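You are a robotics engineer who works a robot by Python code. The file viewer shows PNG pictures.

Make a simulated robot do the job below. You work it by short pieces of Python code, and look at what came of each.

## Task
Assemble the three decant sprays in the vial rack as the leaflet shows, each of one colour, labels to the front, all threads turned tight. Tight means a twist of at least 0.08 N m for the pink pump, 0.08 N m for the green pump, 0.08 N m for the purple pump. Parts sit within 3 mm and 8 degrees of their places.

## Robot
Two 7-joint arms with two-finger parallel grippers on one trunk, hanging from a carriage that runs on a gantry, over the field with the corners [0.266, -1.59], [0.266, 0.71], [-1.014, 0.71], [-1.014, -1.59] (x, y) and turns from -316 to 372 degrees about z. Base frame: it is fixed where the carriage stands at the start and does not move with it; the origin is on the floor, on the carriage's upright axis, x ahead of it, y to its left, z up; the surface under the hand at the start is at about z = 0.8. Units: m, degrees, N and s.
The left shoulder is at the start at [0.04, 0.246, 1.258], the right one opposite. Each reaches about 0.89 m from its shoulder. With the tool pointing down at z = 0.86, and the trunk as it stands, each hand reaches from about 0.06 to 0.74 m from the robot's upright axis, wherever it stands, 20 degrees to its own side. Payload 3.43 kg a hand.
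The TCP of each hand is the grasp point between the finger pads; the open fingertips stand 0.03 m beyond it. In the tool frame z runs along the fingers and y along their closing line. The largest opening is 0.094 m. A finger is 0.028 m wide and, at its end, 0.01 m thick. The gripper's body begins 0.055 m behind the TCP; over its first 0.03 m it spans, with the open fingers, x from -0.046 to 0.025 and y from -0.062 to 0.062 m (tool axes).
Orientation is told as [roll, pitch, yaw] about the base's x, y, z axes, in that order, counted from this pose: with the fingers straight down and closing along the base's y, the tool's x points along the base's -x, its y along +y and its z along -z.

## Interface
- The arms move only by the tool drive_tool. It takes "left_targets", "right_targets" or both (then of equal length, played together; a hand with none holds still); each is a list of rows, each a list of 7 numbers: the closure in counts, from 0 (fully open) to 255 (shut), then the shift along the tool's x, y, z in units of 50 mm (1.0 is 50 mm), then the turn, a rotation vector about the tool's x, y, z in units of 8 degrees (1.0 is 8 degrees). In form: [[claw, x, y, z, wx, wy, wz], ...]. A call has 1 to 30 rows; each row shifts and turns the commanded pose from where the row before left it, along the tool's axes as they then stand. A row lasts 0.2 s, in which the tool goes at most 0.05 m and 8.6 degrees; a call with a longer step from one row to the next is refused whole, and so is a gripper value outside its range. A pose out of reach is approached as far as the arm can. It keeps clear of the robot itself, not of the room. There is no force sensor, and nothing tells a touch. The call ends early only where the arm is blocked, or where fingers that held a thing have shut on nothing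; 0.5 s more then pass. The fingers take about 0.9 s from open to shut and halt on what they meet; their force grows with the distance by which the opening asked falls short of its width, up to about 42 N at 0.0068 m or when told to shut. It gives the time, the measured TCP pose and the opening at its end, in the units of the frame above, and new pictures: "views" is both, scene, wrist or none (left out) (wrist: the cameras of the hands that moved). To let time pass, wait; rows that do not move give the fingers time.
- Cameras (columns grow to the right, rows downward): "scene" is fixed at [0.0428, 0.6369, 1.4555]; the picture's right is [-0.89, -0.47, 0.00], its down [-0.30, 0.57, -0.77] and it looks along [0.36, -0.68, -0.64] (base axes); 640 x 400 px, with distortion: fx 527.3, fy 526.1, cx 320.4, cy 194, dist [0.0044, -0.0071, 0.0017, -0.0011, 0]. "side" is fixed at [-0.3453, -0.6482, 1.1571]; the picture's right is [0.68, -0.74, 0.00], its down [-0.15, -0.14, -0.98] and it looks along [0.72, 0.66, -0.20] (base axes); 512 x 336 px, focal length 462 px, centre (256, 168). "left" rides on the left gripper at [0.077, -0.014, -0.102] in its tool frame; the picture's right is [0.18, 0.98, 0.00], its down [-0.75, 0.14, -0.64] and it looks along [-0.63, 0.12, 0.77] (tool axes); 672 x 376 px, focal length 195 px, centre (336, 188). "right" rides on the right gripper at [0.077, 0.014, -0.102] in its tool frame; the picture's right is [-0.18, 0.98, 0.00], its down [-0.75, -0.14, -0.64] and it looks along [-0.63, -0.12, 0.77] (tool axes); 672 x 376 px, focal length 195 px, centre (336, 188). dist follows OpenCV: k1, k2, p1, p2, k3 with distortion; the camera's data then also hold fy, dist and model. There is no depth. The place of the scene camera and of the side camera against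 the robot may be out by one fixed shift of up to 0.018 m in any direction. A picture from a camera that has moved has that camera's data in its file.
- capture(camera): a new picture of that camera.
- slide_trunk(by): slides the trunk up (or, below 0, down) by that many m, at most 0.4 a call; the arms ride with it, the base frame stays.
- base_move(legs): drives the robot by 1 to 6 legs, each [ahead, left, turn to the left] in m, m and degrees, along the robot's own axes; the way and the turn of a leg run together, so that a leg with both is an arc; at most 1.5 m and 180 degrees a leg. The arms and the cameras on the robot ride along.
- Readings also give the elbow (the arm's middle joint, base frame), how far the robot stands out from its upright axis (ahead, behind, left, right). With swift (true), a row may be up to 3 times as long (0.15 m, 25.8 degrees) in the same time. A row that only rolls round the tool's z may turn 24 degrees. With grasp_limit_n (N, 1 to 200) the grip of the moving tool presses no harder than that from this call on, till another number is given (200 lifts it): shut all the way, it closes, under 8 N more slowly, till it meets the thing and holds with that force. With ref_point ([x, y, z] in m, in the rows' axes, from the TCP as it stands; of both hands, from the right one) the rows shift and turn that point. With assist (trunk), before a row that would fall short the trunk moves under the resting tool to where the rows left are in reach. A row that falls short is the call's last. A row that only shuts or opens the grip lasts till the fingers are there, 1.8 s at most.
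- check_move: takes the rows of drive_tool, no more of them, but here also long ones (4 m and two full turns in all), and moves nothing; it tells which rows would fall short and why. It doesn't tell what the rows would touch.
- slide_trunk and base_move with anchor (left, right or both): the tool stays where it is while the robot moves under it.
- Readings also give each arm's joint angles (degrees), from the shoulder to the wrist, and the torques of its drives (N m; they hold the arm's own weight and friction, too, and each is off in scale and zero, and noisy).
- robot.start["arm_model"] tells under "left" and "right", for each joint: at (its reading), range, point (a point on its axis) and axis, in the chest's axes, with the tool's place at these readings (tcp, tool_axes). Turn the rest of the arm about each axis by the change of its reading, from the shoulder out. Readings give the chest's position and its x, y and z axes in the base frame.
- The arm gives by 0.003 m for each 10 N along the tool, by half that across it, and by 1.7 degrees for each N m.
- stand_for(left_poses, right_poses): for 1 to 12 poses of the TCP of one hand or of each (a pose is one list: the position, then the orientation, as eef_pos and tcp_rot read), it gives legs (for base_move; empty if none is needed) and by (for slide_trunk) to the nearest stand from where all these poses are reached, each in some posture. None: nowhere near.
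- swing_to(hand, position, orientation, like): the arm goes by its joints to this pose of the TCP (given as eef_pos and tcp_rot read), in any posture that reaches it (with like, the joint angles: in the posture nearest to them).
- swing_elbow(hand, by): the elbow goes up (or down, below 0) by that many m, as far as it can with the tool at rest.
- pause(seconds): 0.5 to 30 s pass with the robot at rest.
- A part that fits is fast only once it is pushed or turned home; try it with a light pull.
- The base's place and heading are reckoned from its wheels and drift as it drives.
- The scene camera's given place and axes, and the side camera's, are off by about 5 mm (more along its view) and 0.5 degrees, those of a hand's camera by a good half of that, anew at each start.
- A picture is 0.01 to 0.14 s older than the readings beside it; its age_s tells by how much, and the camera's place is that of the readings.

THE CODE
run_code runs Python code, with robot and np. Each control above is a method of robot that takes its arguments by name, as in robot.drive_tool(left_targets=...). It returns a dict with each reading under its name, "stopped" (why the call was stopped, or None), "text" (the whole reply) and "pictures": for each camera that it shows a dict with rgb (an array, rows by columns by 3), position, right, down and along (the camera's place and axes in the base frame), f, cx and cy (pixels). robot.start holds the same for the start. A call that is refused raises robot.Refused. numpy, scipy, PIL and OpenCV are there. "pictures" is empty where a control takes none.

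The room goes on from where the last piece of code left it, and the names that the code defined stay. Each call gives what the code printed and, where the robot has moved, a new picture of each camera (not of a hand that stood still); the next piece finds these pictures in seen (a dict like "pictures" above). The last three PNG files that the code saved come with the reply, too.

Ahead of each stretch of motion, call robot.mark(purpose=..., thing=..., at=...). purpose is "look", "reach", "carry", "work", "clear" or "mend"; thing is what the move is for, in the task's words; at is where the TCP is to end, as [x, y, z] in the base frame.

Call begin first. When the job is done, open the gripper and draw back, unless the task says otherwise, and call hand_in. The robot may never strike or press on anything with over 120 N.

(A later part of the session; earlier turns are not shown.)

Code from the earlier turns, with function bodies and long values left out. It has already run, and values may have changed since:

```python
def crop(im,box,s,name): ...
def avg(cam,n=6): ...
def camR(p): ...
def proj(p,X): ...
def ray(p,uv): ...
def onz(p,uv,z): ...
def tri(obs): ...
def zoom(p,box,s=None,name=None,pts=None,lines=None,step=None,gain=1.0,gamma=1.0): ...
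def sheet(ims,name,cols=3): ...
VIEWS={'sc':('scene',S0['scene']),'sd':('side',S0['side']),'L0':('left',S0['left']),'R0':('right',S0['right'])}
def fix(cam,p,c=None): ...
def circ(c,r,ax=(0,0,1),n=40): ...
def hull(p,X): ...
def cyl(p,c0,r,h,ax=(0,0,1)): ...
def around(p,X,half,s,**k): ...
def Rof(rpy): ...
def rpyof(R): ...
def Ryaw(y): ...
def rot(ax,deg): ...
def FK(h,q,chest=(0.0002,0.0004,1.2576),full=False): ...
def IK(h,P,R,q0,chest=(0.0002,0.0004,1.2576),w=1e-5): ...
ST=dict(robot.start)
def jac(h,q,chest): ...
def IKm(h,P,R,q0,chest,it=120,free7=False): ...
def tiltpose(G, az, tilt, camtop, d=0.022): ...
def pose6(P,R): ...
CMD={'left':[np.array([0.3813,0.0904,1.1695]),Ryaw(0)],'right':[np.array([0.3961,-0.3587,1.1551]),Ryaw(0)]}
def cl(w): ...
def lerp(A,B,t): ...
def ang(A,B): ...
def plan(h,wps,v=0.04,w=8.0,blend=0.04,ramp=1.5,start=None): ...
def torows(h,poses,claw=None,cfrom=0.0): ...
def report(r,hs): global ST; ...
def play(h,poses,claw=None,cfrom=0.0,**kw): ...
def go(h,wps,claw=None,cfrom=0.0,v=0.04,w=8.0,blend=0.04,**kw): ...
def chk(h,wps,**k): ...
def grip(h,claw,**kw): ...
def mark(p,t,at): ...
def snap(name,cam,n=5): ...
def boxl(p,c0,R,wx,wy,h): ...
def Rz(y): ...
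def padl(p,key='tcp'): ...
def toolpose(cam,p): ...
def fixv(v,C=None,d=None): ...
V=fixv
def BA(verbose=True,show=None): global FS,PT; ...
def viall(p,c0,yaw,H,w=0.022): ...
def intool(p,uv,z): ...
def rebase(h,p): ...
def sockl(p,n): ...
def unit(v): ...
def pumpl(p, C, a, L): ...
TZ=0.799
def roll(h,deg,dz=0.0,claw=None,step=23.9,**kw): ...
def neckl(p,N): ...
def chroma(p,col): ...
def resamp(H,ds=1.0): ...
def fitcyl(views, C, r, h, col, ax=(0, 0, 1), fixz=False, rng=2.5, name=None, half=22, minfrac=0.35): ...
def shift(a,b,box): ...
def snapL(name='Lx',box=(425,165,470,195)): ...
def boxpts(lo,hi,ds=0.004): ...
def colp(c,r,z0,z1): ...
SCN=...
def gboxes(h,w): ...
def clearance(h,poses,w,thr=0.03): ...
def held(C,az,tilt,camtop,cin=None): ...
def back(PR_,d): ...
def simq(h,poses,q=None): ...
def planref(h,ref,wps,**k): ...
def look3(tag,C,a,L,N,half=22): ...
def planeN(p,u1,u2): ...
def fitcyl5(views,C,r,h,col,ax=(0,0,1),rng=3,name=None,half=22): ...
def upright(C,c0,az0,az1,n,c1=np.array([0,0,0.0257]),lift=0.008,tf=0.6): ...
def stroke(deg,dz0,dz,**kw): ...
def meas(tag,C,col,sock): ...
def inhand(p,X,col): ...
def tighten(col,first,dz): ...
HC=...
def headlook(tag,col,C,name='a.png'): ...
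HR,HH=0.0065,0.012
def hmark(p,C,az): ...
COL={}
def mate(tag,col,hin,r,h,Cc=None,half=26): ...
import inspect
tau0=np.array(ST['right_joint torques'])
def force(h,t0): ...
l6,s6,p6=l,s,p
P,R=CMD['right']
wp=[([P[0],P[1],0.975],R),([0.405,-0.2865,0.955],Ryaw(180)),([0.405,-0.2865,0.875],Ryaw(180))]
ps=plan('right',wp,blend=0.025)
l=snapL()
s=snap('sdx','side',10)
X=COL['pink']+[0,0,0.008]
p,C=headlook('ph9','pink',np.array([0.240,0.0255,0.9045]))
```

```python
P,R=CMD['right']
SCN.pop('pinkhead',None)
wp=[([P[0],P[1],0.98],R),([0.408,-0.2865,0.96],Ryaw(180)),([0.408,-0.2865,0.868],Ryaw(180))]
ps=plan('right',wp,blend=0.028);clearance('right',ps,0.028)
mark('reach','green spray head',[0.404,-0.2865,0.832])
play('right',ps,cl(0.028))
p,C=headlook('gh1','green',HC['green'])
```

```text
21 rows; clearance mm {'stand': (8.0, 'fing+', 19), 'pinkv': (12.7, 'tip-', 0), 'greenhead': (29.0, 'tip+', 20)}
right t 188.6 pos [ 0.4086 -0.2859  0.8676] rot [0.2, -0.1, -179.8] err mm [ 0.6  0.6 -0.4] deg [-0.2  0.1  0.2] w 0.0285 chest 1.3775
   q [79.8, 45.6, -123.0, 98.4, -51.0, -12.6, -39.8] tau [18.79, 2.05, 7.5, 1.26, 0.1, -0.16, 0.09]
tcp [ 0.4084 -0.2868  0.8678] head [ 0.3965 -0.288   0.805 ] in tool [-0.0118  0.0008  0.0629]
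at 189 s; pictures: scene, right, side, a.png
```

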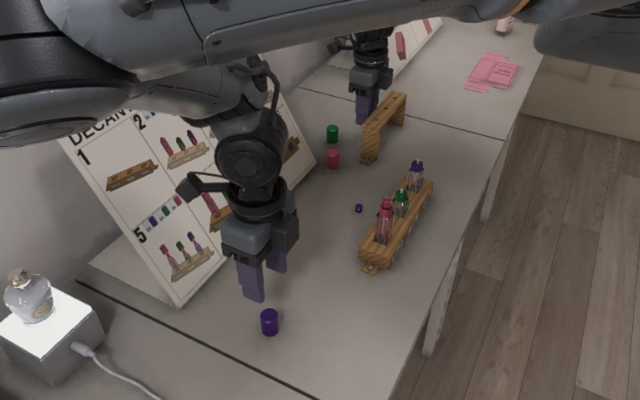

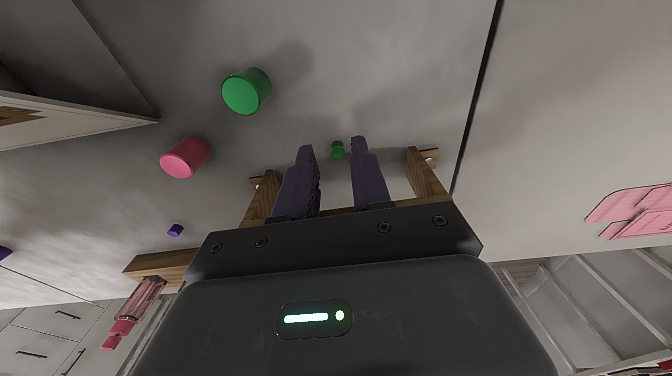

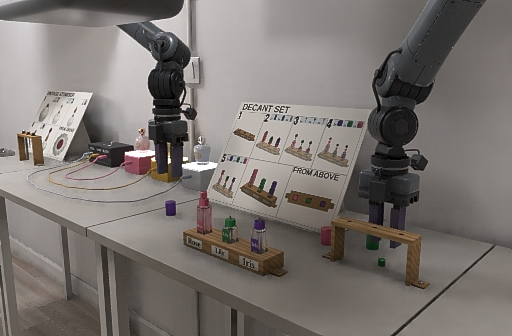

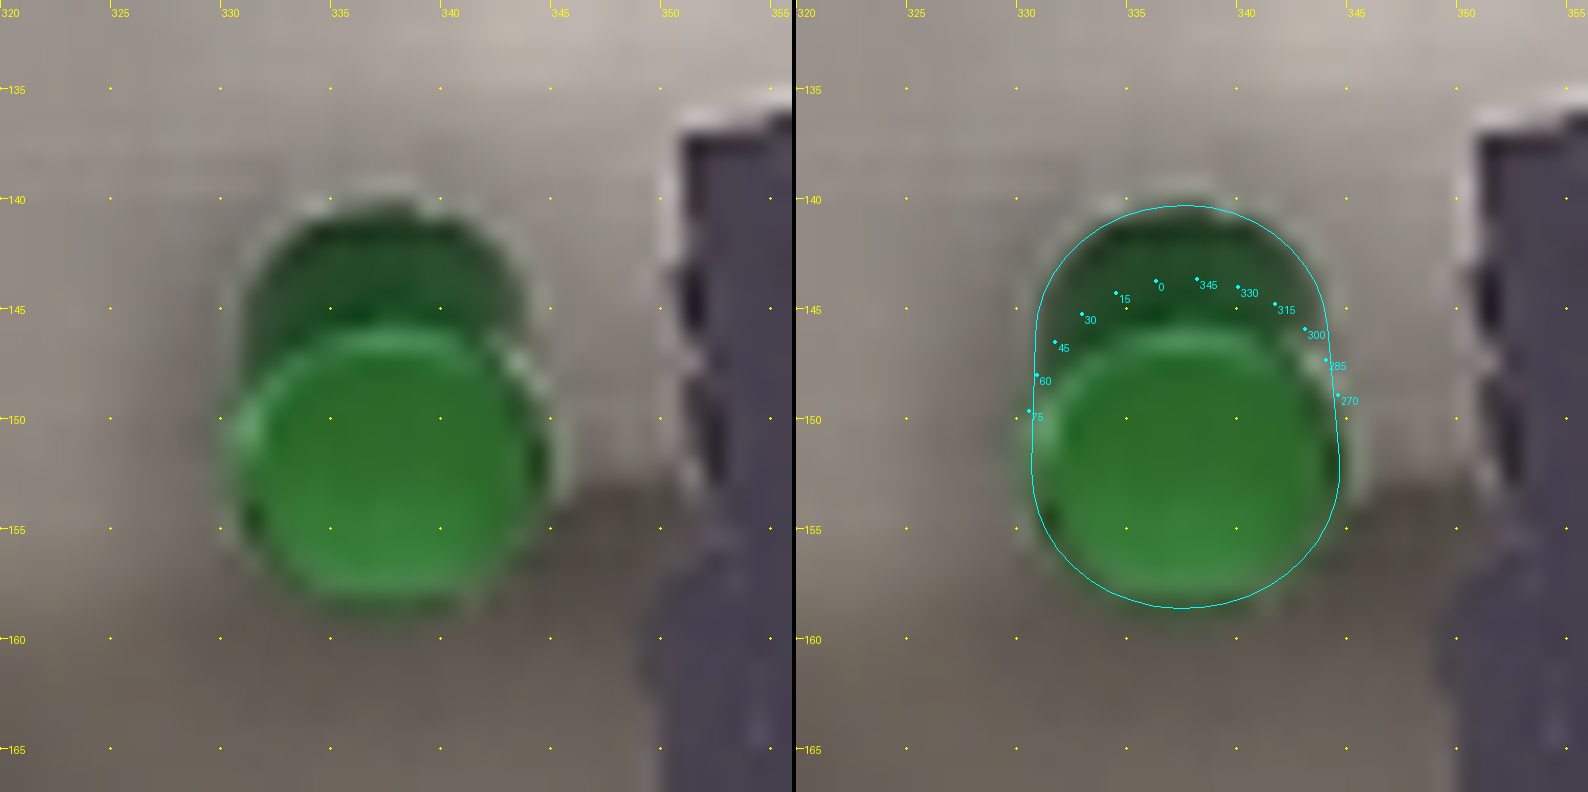

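```python
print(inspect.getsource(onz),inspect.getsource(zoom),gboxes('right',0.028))
s=snap('sdx','side',8);c=snap('scx','scene',8)
CR,CH=0.0123,0.0325
CAP={}
for col in('pink','green'):
    C0=np.r_[PT[col+'cap'][:2],TZ+CH/2]
    CAP[col]=fitcyl([p],C0,CR,CH,col,fixz=True,rng=4);print(col,C0,CAP[col])
ims=[around(p,CAP[col],36,9,gain=1.5,lines=[cyl(p,CAP[col]-[0,0,CH/2],CR,CH)]) for col in CAP]
ims.append(around(p,np.array([0.385,-0.2865,0.8785]),36,9,gain=2,lines=[proj(p,np.array([[0.385,-0.36,z],[0.385,-0.21,z]])) for z in (0.8785,0.8705)]))
sheet(ims,'b.png',3)
```

```text
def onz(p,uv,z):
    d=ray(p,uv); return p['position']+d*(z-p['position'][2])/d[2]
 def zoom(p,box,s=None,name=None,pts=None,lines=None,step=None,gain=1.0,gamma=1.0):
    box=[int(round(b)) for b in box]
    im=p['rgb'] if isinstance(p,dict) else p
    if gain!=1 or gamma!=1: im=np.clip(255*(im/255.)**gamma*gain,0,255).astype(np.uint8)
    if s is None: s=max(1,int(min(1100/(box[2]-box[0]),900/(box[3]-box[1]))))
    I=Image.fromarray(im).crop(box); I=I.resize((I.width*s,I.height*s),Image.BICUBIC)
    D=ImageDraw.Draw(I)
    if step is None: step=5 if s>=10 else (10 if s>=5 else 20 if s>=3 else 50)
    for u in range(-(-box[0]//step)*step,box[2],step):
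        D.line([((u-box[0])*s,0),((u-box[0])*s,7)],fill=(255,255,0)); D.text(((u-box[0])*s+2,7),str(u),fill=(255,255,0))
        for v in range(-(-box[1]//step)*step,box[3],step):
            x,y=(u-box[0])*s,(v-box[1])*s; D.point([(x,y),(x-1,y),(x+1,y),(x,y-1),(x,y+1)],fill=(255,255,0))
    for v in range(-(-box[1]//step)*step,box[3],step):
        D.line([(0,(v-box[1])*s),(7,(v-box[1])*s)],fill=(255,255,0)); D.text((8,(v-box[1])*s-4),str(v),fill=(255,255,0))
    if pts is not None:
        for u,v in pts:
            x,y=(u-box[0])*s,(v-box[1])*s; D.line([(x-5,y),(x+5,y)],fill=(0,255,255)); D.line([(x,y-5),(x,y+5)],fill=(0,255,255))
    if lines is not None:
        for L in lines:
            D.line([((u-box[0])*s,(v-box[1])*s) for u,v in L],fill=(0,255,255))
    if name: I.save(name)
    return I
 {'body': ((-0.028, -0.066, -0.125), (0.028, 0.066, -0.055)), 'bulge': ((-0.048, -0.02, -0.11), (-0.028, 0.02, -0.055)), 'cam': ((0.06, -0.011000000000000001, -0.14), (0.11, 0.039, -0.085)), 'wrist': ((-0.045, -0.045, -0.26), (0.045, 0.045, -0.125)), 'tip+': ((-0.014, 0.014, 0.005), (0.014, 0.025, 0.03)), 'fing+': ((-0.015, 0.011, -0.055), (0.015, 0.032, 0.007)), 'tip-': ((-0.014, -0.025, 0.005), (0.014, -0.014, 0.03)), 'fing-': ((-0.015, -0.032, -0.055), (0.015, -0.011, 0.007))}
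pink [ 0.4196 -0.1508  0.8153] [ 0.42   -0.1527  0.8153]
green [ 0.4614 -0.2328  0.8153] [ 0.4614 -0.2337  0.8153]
at 189 s; pictures: b.png
```

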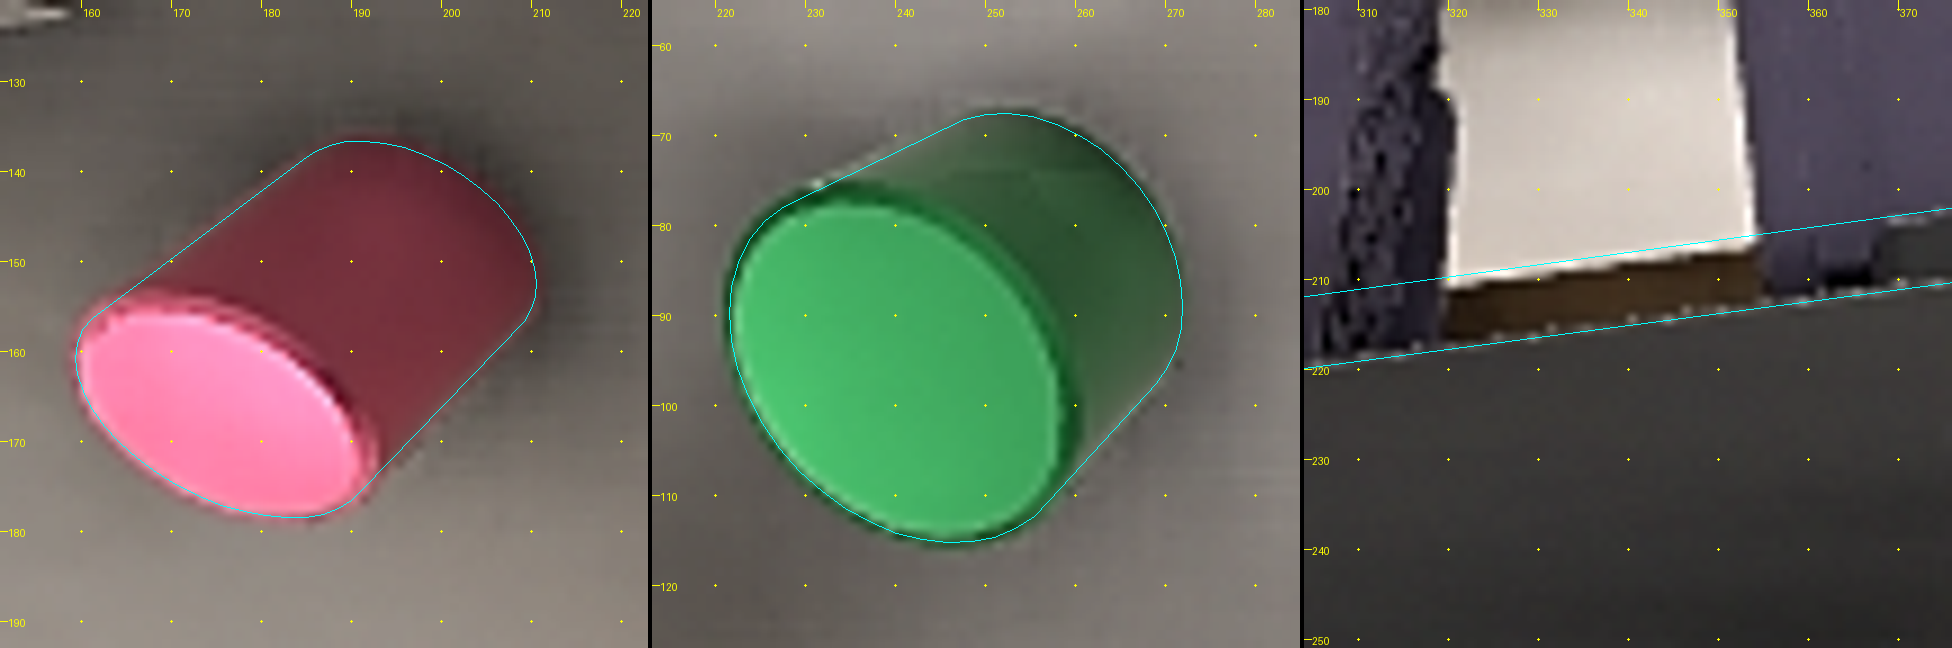

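```python
P,R=CMD['right']
go('right',[([0.4038,-0.2875,0.8328],R)],cl(0.022),v=0.014)
p,C=headlook('gh2','green',C)
pg2,Cg2=p,C
```

```text
right t 189.6 pos [ 0.405  -0.2876  0.8329] rot [0.3, -0.1, -179.8] err mm [ 1.2 -0.1  0.1] deg [-0.3  0.1  0.2] w 0.0224 chest 1.3775
   q [75.4, 43.6, -123.6, 93.6, -47.1, -13.1, -42.1] tau [18.75, 2.74, 7.4, 1.3, 0.09, -0.15, 0.09]
tcp [ 0.4039 -0.2878  0.8326] head [ 0.3964 -0.2873  0.805 ] in tool [-0.0074 -0.0006  0.0276]
at 190 s; pictures: scene, right, side, a.png
```

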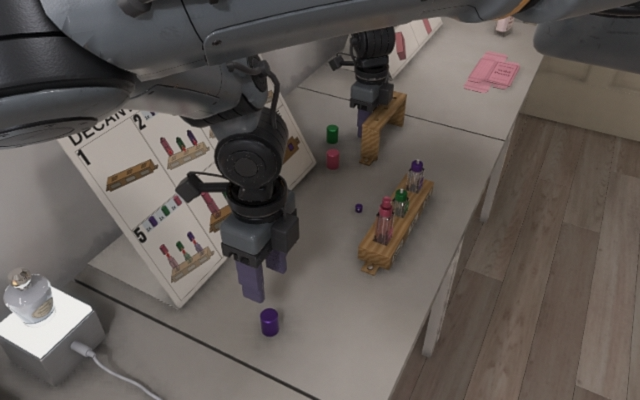

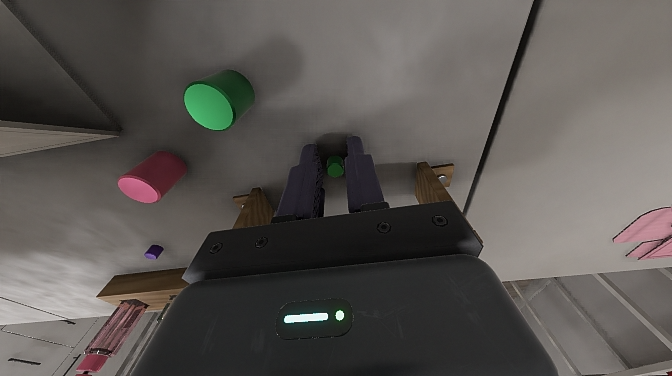

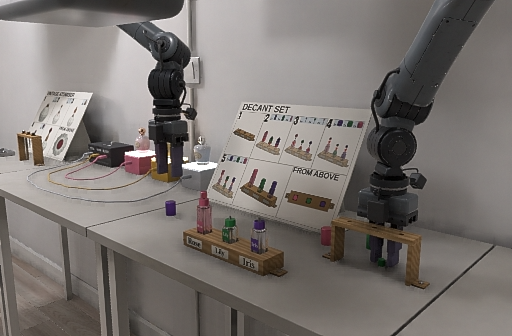

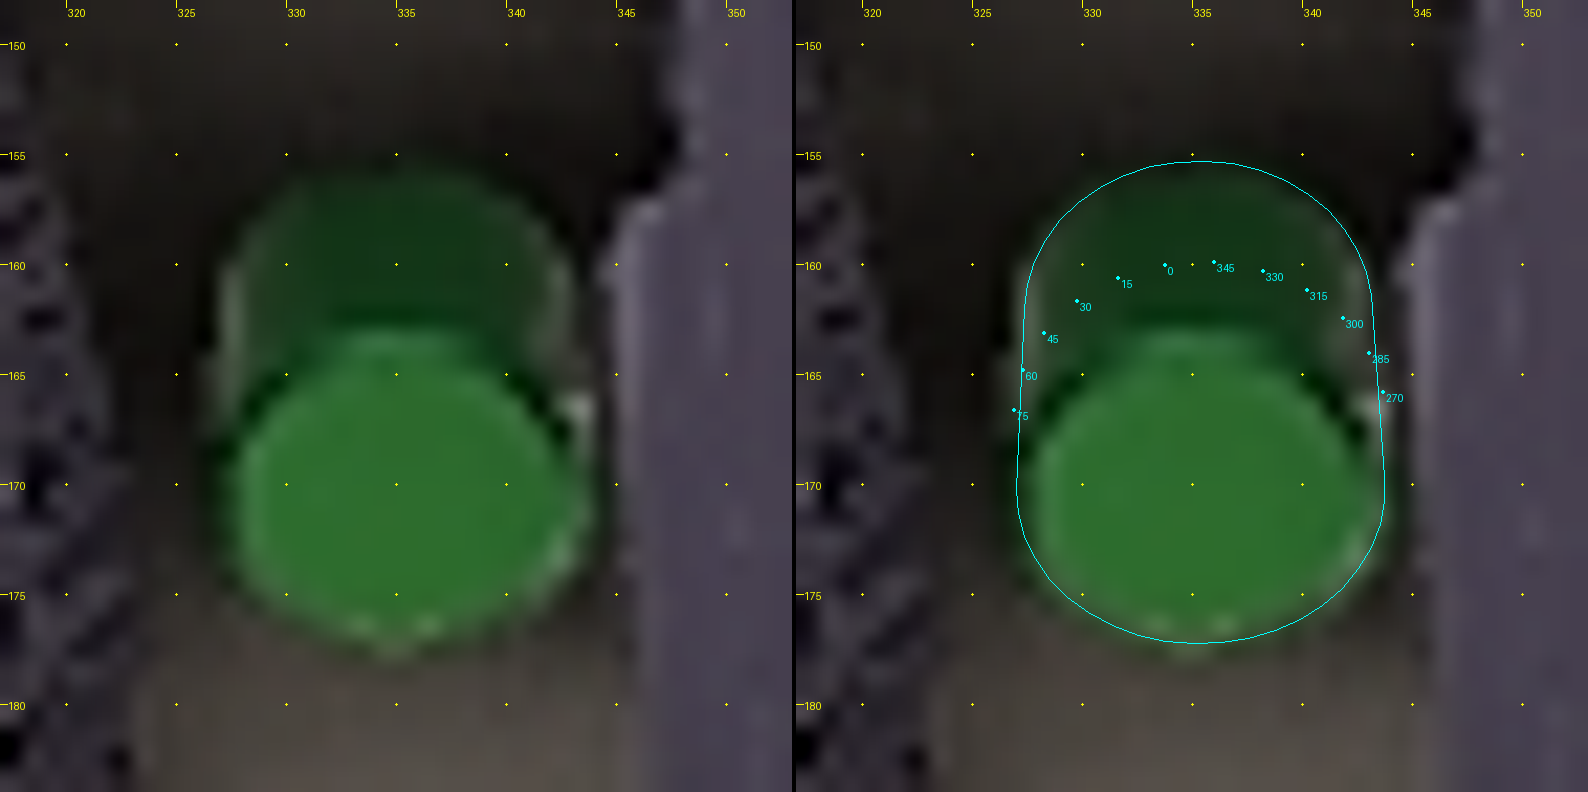

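```python
def noz(p,C,az,r=0.0017,dz=0.0017):
    a=np.radians(az);n=np.array([np.cos(a),np.sin(a),0]);t=np.array([-n[1],n[0],0]);th=np.linspace(0,2*np.pi,30)[:,None]
    return proj(p,C+n*(HR+0.0001)+[0,0,dz]+r*(np.cos(th)*t+np.sin(th)*np.array([0,0,1])))
pp=V('ph9');Cp=np.array([0.2404,0.0257,0.9045])
pg2=snap('gh2b','right',30);pg1=V('gh1');Cg1=np.array([0.3965,-0.288,0.805])
ims=[around(pp,Cp,12,20,gain=1.7,lines=[noz(pp,Cp,179)])]+[around(pg1,Cg1,12,20,gain=2,lines=[noz(pg1,Cg1,a)]) for a in (275,285,295)]
ims+=[around(pg2,Cg2,12,20,gain=3.5)]+[around(pg2,Cg2,12,20,gain=3.5,lines=[noz(pg2,Cg2,a)]) for a in (275,285,295)]
sheet(ims,'a.png',4)
L=[]
for k in VIEWS:
    q=V(k);dd=q['position']-Cg2;u=proj(q,Cg2)[0];az=np.degrees(np.arctan2(dd[1],dd[0]))%360
    if 0<u[0]<q['rgb'].shape[1] and 0<u[1]<q['rgb'].shape[0] and az>195 and np.linalg.norm(dd)<0.5: print(k,round(az),np.linalg.norm(dd).round(2),u.round())
```

```text
R0 216 0.46 [369.  70.]
gh1 351 0.19 [337. 150.]
gh2 350 0.16 [335. 166.]
gh2b 350 0.16 [335. 166.]
at 190 s; pictures: a.png
```

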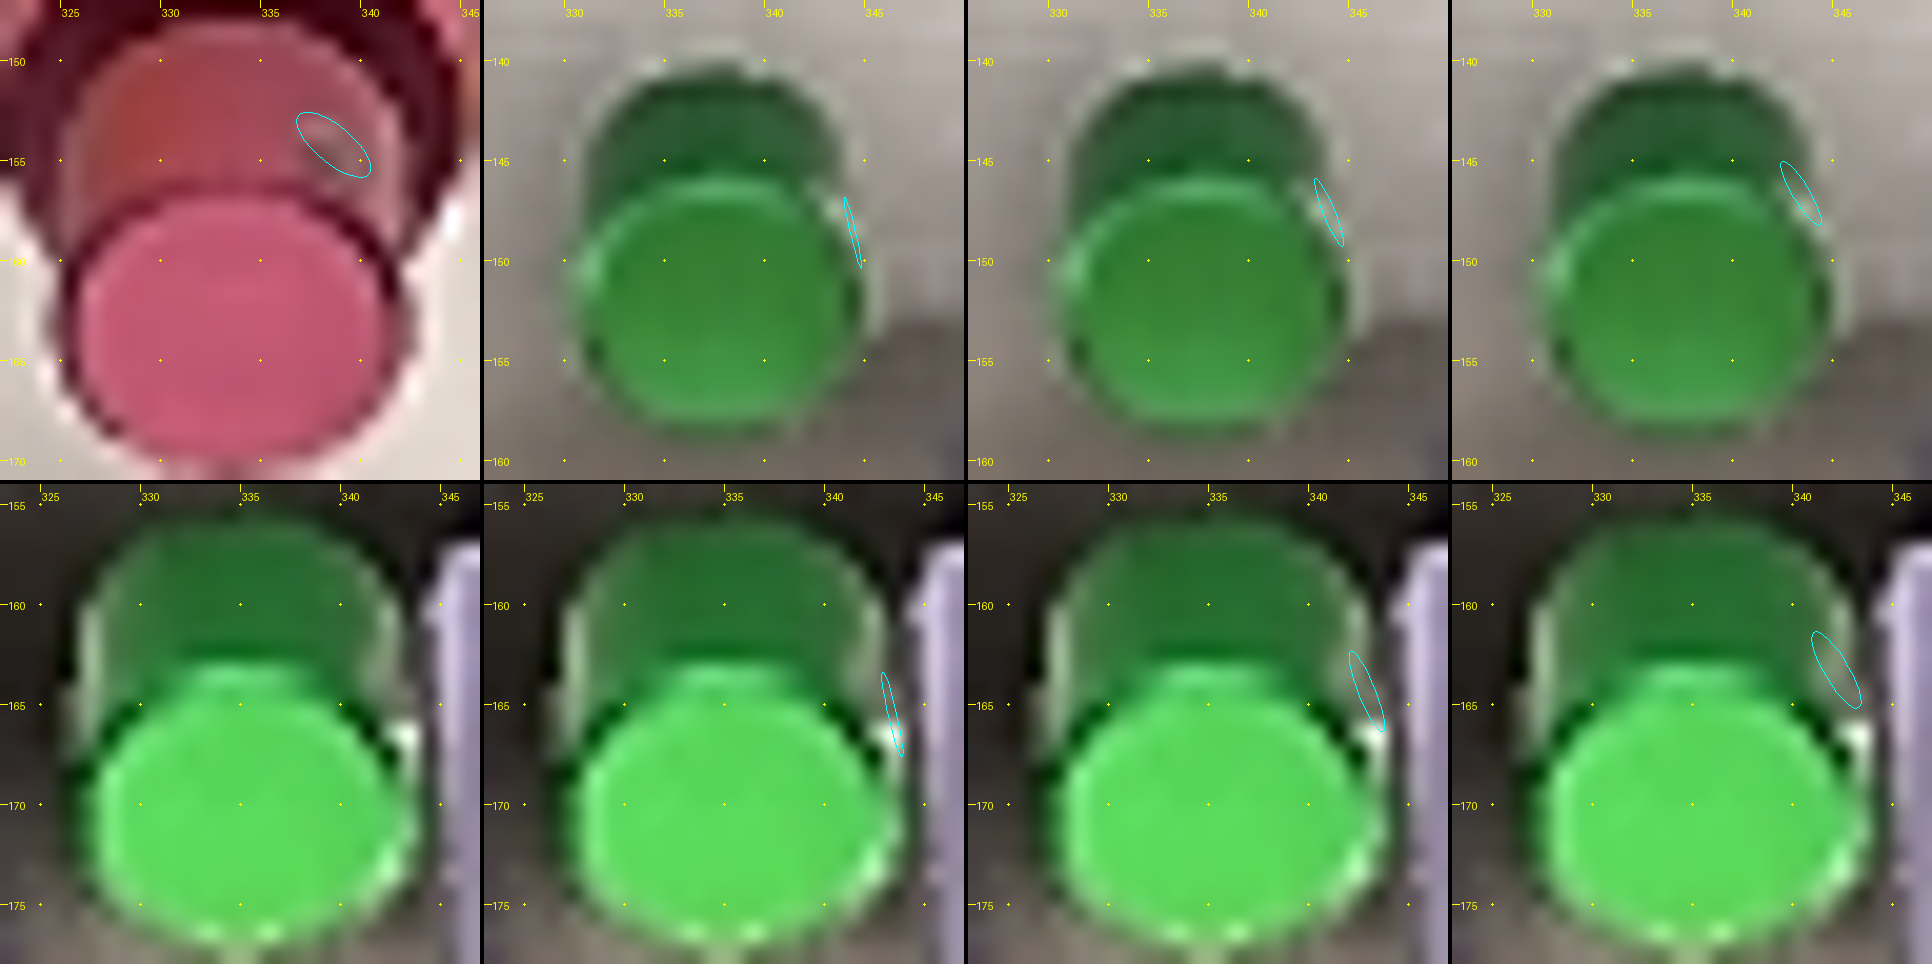

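```python
grip('right',255,grasp_limit_n=30)
p,C=headlook('gh3','green',Cg2)
P,R=p['tcp'];hin=R.T@(C-P)
SCN.pop('greenhead',None)
R1=Ryaw(67.5);T=COL['green']+[0,0,0.0235]-R1@np.array([-0.0074,0,0.0276]);P0,R0=CMD['right']
wp=[(P0+[0.004,0,0.115],R0),([T[0],T[1],0.965],R1),(T,R1)]
ps=plan('right',wp,blend=0.025);clearance('right',ps,0.0127);simq('right',ps);print(T)
```

```text
right t 191.2 pos [ 0.4053 -0.2874  0.833 ] rot [0.3, -0.1, -179.8] err mm [1.5 0.1 0.2] deg [-0.3  0.1  0.2] w 0.0123 chest 1.3775
   q [75.4, 43.5, -123.5, 93.6, -47.1, -13.1, -42.1] tau [18.19, 2.08, 7.06, 1.04, 0.0, -0.09, 0.06]
tcp [ 0.4042 -0.2876  0.8327] head [ 0.3969 -0.2881  0.805 ] in tool [-0.0073  0.0003  0.0277]
19 rows; clearance mm {'table': (20.6, 'tip+', 0), 'stand': (4.4, 'fing+', 0), 'greenv': (8.2, 'tip+', 18)}
q [  81.    9. -124.  121.  -62.  -25.  130.] margins [28, 28, 23, 20, 20, 19, 19, 19, 19, 19, 19, 19, 18, 17, 17, 16, 17, 21, 22]
[ 0.2384 -0.0559  0.9162]
at 191 s; pictures: scene, right, side, a.png
```

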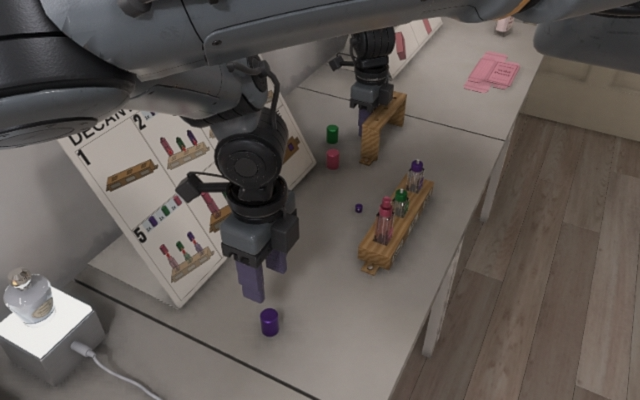

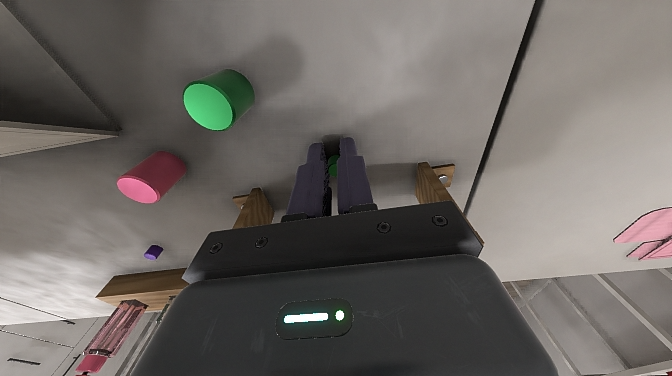

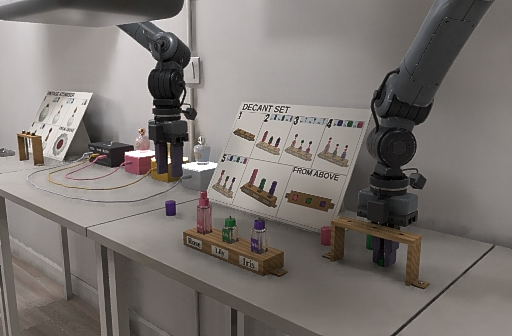

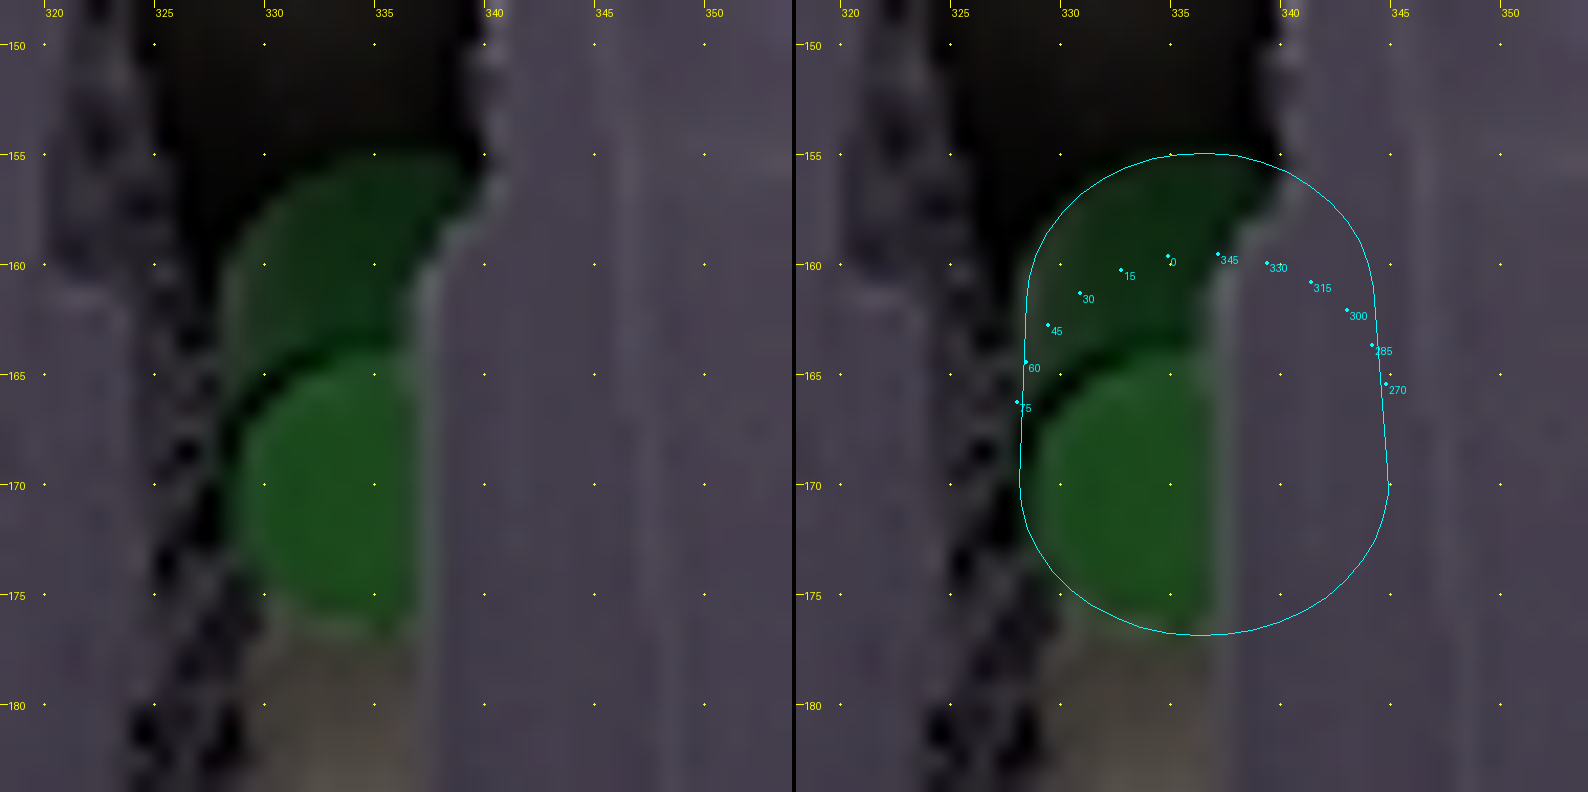

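```python
hin=np.array([-0.0073,0.0001,0.0277])
mark('carry','green spray head',T-[0,0,0.0097])
play('right',ps,255)
p,l,s,c,d=mate('gh4','green',hin,HR,HH)
```

```text
right t 195.4 pos [ 0.2398 -0.0575  0.9133] rot [0.1, 0.0, 67.6] err mm [ 1.4 -1.6 -2.9] deg [0.  0.1 0.1] w 0.0123 chest 1.3775
   q [76.5, 12.8, -119.5, 119.7, -67.3, -27.0, 127.3] tau [16.3, -0.13, 7.43, 3.25, 0.03, -0.12, 0.03]
left shift [-0.47  0.35]
tcp [ 0.2392 -0.0574  0.9133] held [ 0.2418 -0.0506  0.8856] collar (hand cam) [ 0.2401 -0.0508  0.8651] diff mm [ -1.7  -0.3 -20.5] in tool [ 0.9  1.4 20.5]
at 195 s; pictures: scene, right, side, a.png
```

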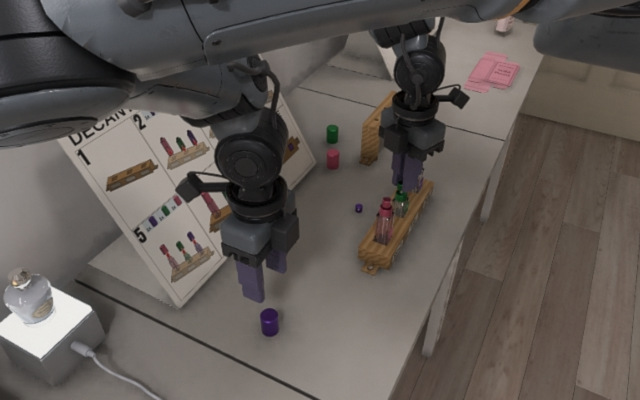

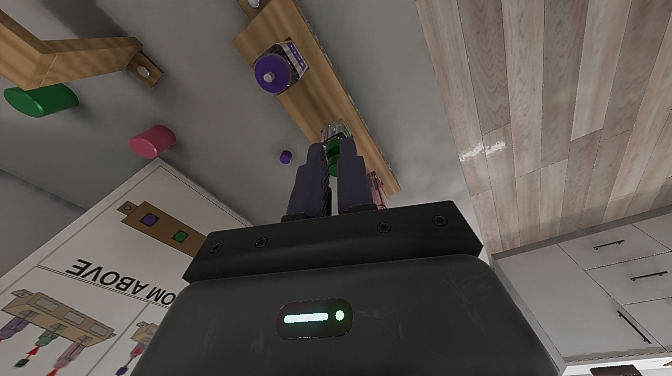

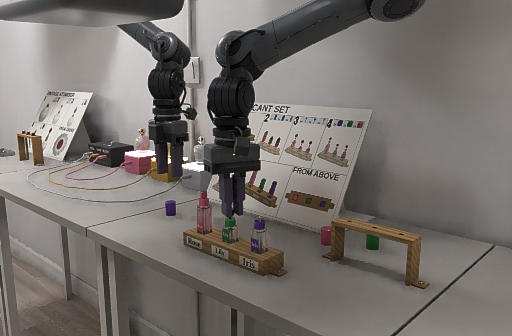

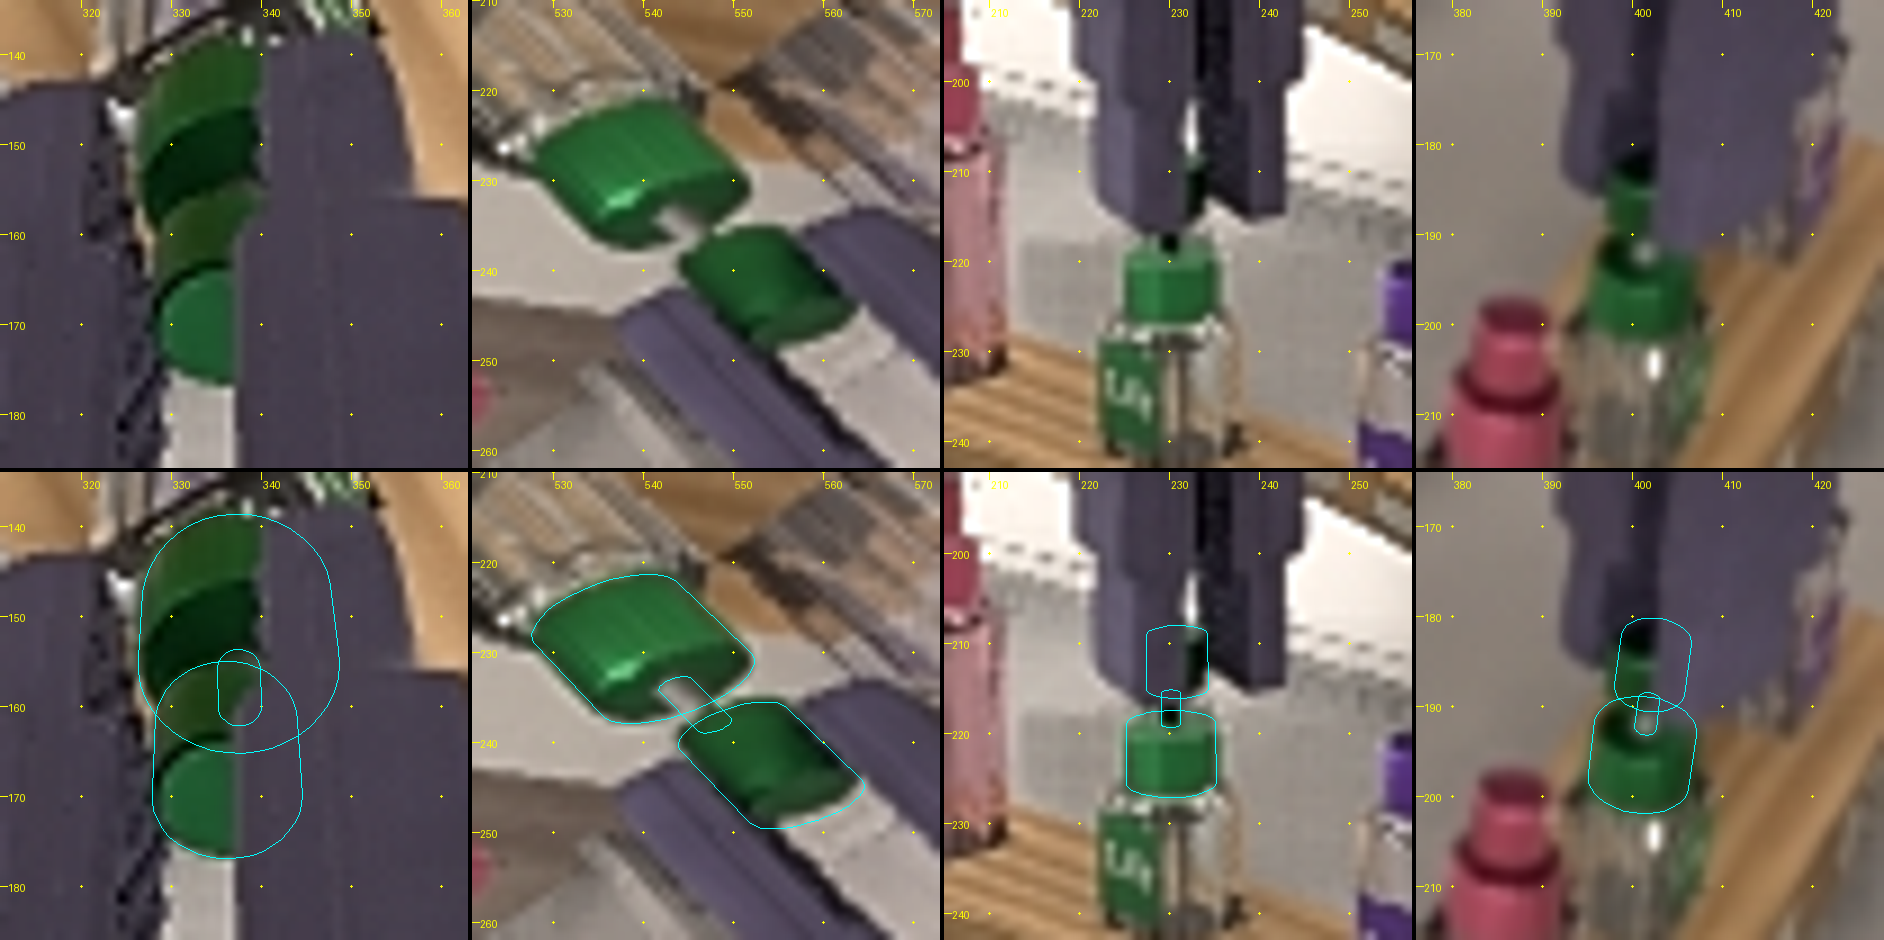

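```python
P,R=p['tcp'];H=P+R@hin
for vs in ([l],[l,p],[l,p,c]):
    a=fitcyl(vs,H,HR,HH,'green',fixz=True);b=fitcyl(vs,COL['green'],0.0096,0.013,'green',fixz=True);print(a,b,((b-a)*1000).round(1))
a=fitcyl([l,p],H,HR,HH,'green');b=fitcyl([l,p],COL['green'],0.0096,0.013,'green');print(a,b,((b-a)*1000).round(1))
print(CMD['right'][0],ST['right_eef_pos'])
```

```text
[ 0.2427 -0.0498  0.8856] [ 0.2412 -0.0493  0.8651] [ -1.5   0.5 -20.5]
[ 0.2416 -0.0501  0.8856] [ 0.2403 -0.0508  0.8651] [ -1.3  -0.6 -20.5]
[ 0.2418 -0.05    0.8856] [ 0.2413 -0.0496  0.8651] [ -0.5   0.4 -20.5]
[ 0.2418 -0.0498  0.8847] [ 0.2404 -0.0506  0.8643] [ -1.4  -0.7 -20.4]
[ 0.2384 -0.0559  0.9162] [0.2398, -0.0575, 0.9133]
at 195 s; pictures: none, as the robot has not moved
```

```python
P,R=CMD['right']
go('right',[(P+[-0.0014,0,0],R)],255,v=0.003)
p,l,s,c,d=mate('gh5','green',hin,HR,HH)
P,R=p['tcp'];H=P+R@hin
for vs in ([l],[l,p]):
    a=fitcyl(vs,H,HR,HH,'green',fixz=True);b=fitcyl(vs,COL['green'],0.0096,0.013,'green',fixz=True);print(a,b,((b-a)*1000).round(1))
```

```text
right t 196.3 pos [ 0.2371 -0.0575  0.9165] rot [0.2, 0.0, 67.6] err mm [ 0.1 -1.6  0.3] deg [0.1 0.2 0.1] w 0.0123 chest 1.3775
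   q [76.6, 12.6, -119.4, 120.2, -67.6, -27.1, 127.8] tau [15.44, -0.04, 7.11, 3.25, -0.07, -0.14, 0.13]
left shift [-0.25  0.4 ]
tcp [ 0.2367 -0.0568  0.9157] held [ 0.2393 -0.05    0.888 ] collar (hand cam) [ 0.2393 -0.05    0.8651] diff mm [ -0.    0.  -22.9] in tool [-0.  -0.  22.9]
[ 0.2422 -0.045   0.888 ] [ 0.2412 -0.0492  0.8651] [ -1.   -4.2 -22.9]
[ 0.2392 -0.0502  0.888 ] [ 0.2408 -0.0494  0.8651] [  1.6   0.8 -22.9]
at 196 s; pictures: scene, side, a.png
```

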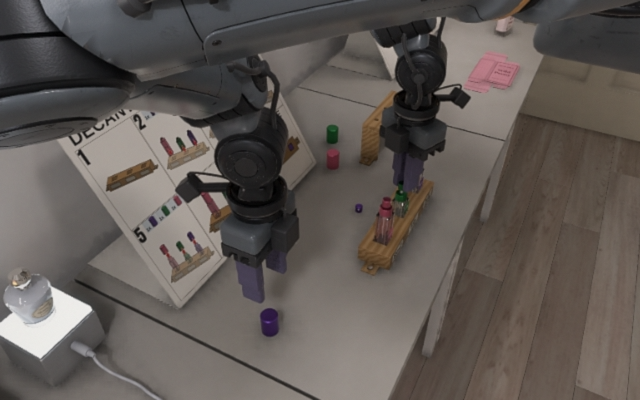

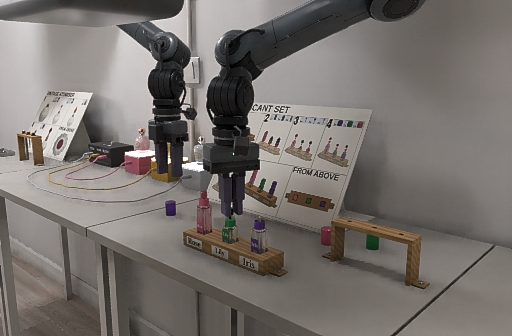

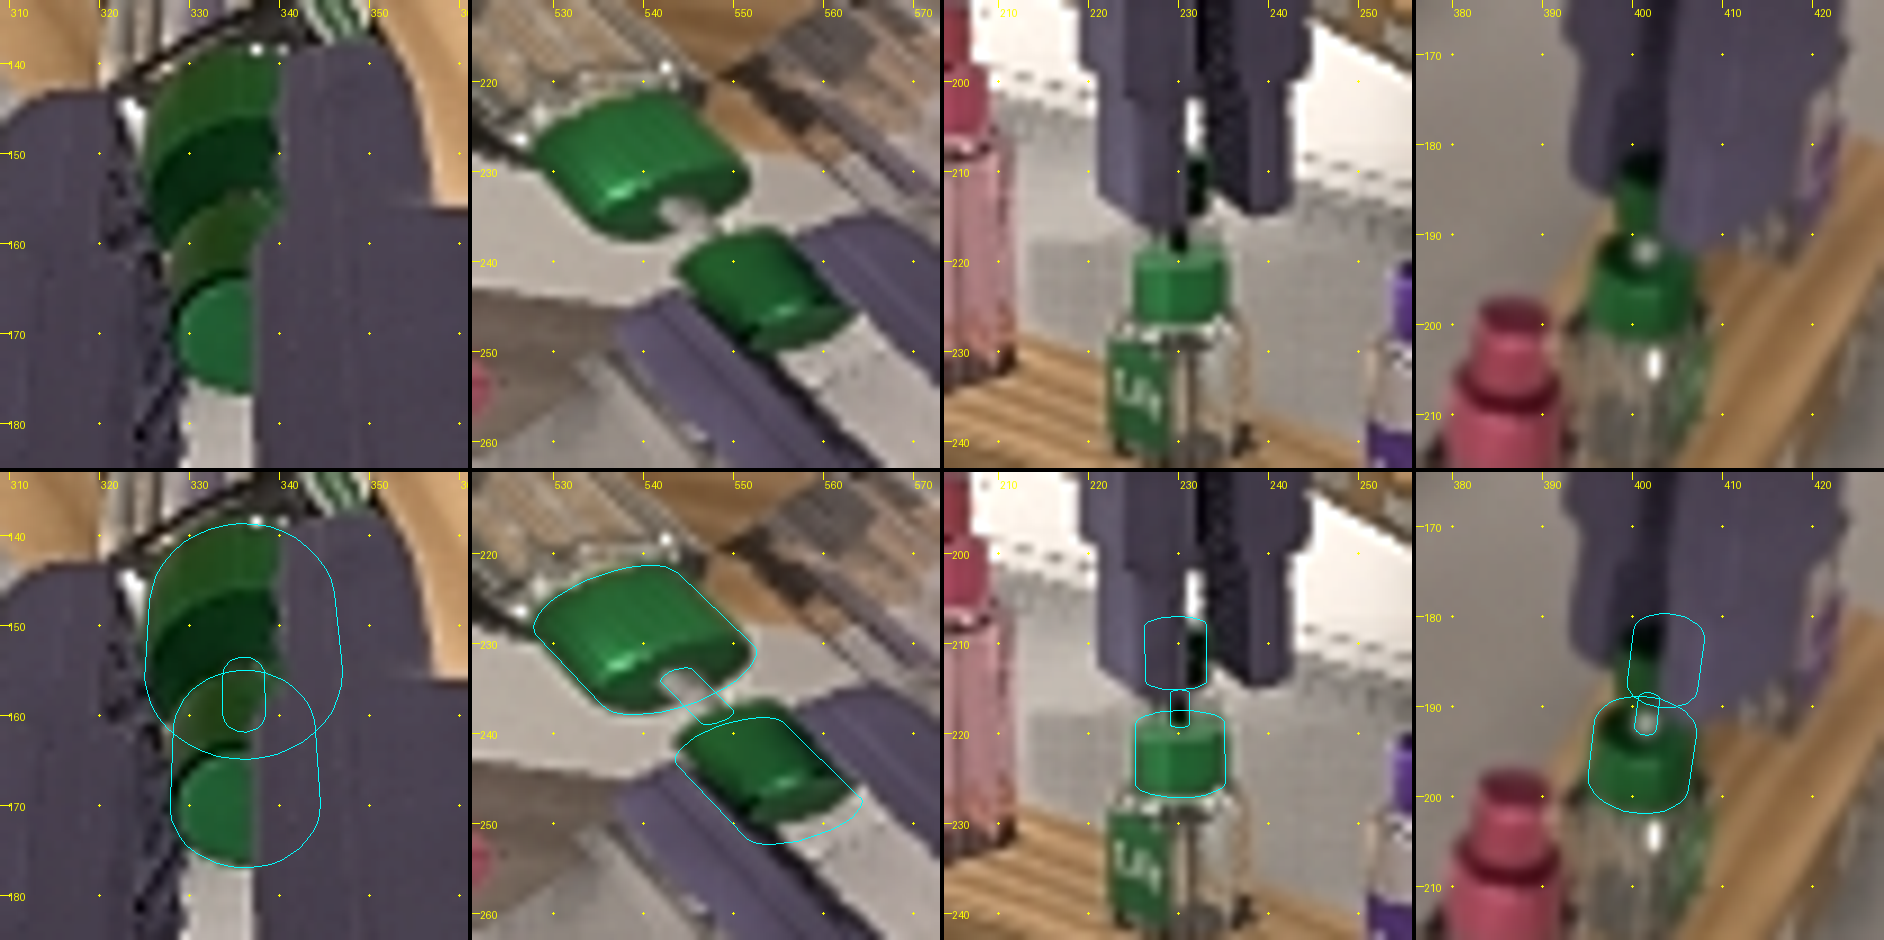

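```python
def rel(views,Hs,Cs,col,r,h,w=None):
    A=[];b=[]
    for q,H,C in zip(views,Hs,Cs):
        a=fitcyl([q],H,r,h,col,fixz=True,rng=3);e=fitcyl([q],C,0.0096,0.013,col,fixz=True,rng=3)
        J=np.array([(proj(q,e+k*1e-4)-proj(q,e))[0]/1e-4 for k in np.eye(3)]).T
        A.append(J);b.append(J@(e-a))
    A=np.vstack(A);b=np.concatenate(b);x=np.linalg.lstsq(A,b,rcond=None)[0];print('collar - held mm',(x*1000).round(1),'res px',(A@x-b).round(2));return x
Hl=np.array([0.2412,-0.0497,0.886])
x=rel([p,l],[H,Hl],[H+d,COL['green']],'green',HR,HH)
x=rel([p,l,c],[H,Hl,Hl],[H+d,COL['green'],COL['green']],'green',HR,HH)
```

```text
collar - held mm [  0.1  -0.7 -21.8] res px [-0.22  0.02 -0.21  0.19]
collar - held mm [  0.3  -0.7 -21.8] res px [-0.31  0.15 -0.19  0.08  0.37  0.09]
at 196 s; pictures: none, as the robot has not moved
```

```python
tau0=np.array(ST['right_joint torques'])
P,R=CMD['right'];Pg0=P.copy()
mark('work','green spray head',P+[0,0,-0.008])
go('right',[(P+[0,-0.0004,-0.001],R),(P+[0,-0.0004,-0.0135],R)],255,v=0.002,blend=0.001,grasp_limit_n=200)
p,l,s,c,d=mate('gh6','green',hin,HR,HH)
print(CMD['right'][0],force('right',tau0))
```

```text
right t 197.9 pos [ 0.2381 -0.0569  0.9092] rot [0.2, -0.2, 67.6] err mm [ 1.1 -0.6  6.5] deg [0.3 0.1 0.1] w 0.0119 chest 1.3778
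   q [75.7, 12.8, -119.8, 119.2, -66.7, -27.9, 126.5] tau [11.82, 0.51, 2.71, 0.52, 0.2, -0.26, 0.09]
left shift [-0.62  0.48]
tcp [ 0.2371 -0.0568  0.9091] held [ 0.2397 -0.0499  0.8814] collar (hand cam) [ 0.2399 -0.0497  0.8651] diff mm [  0.2   0.3 -16.2] in tool [-0.3 -0.1 16.2]
[ 0.237  -0.0563  0.9027] [  0.2   0.7 -19.8]
at 198 s; pictures: scene, right, side, a.png
```

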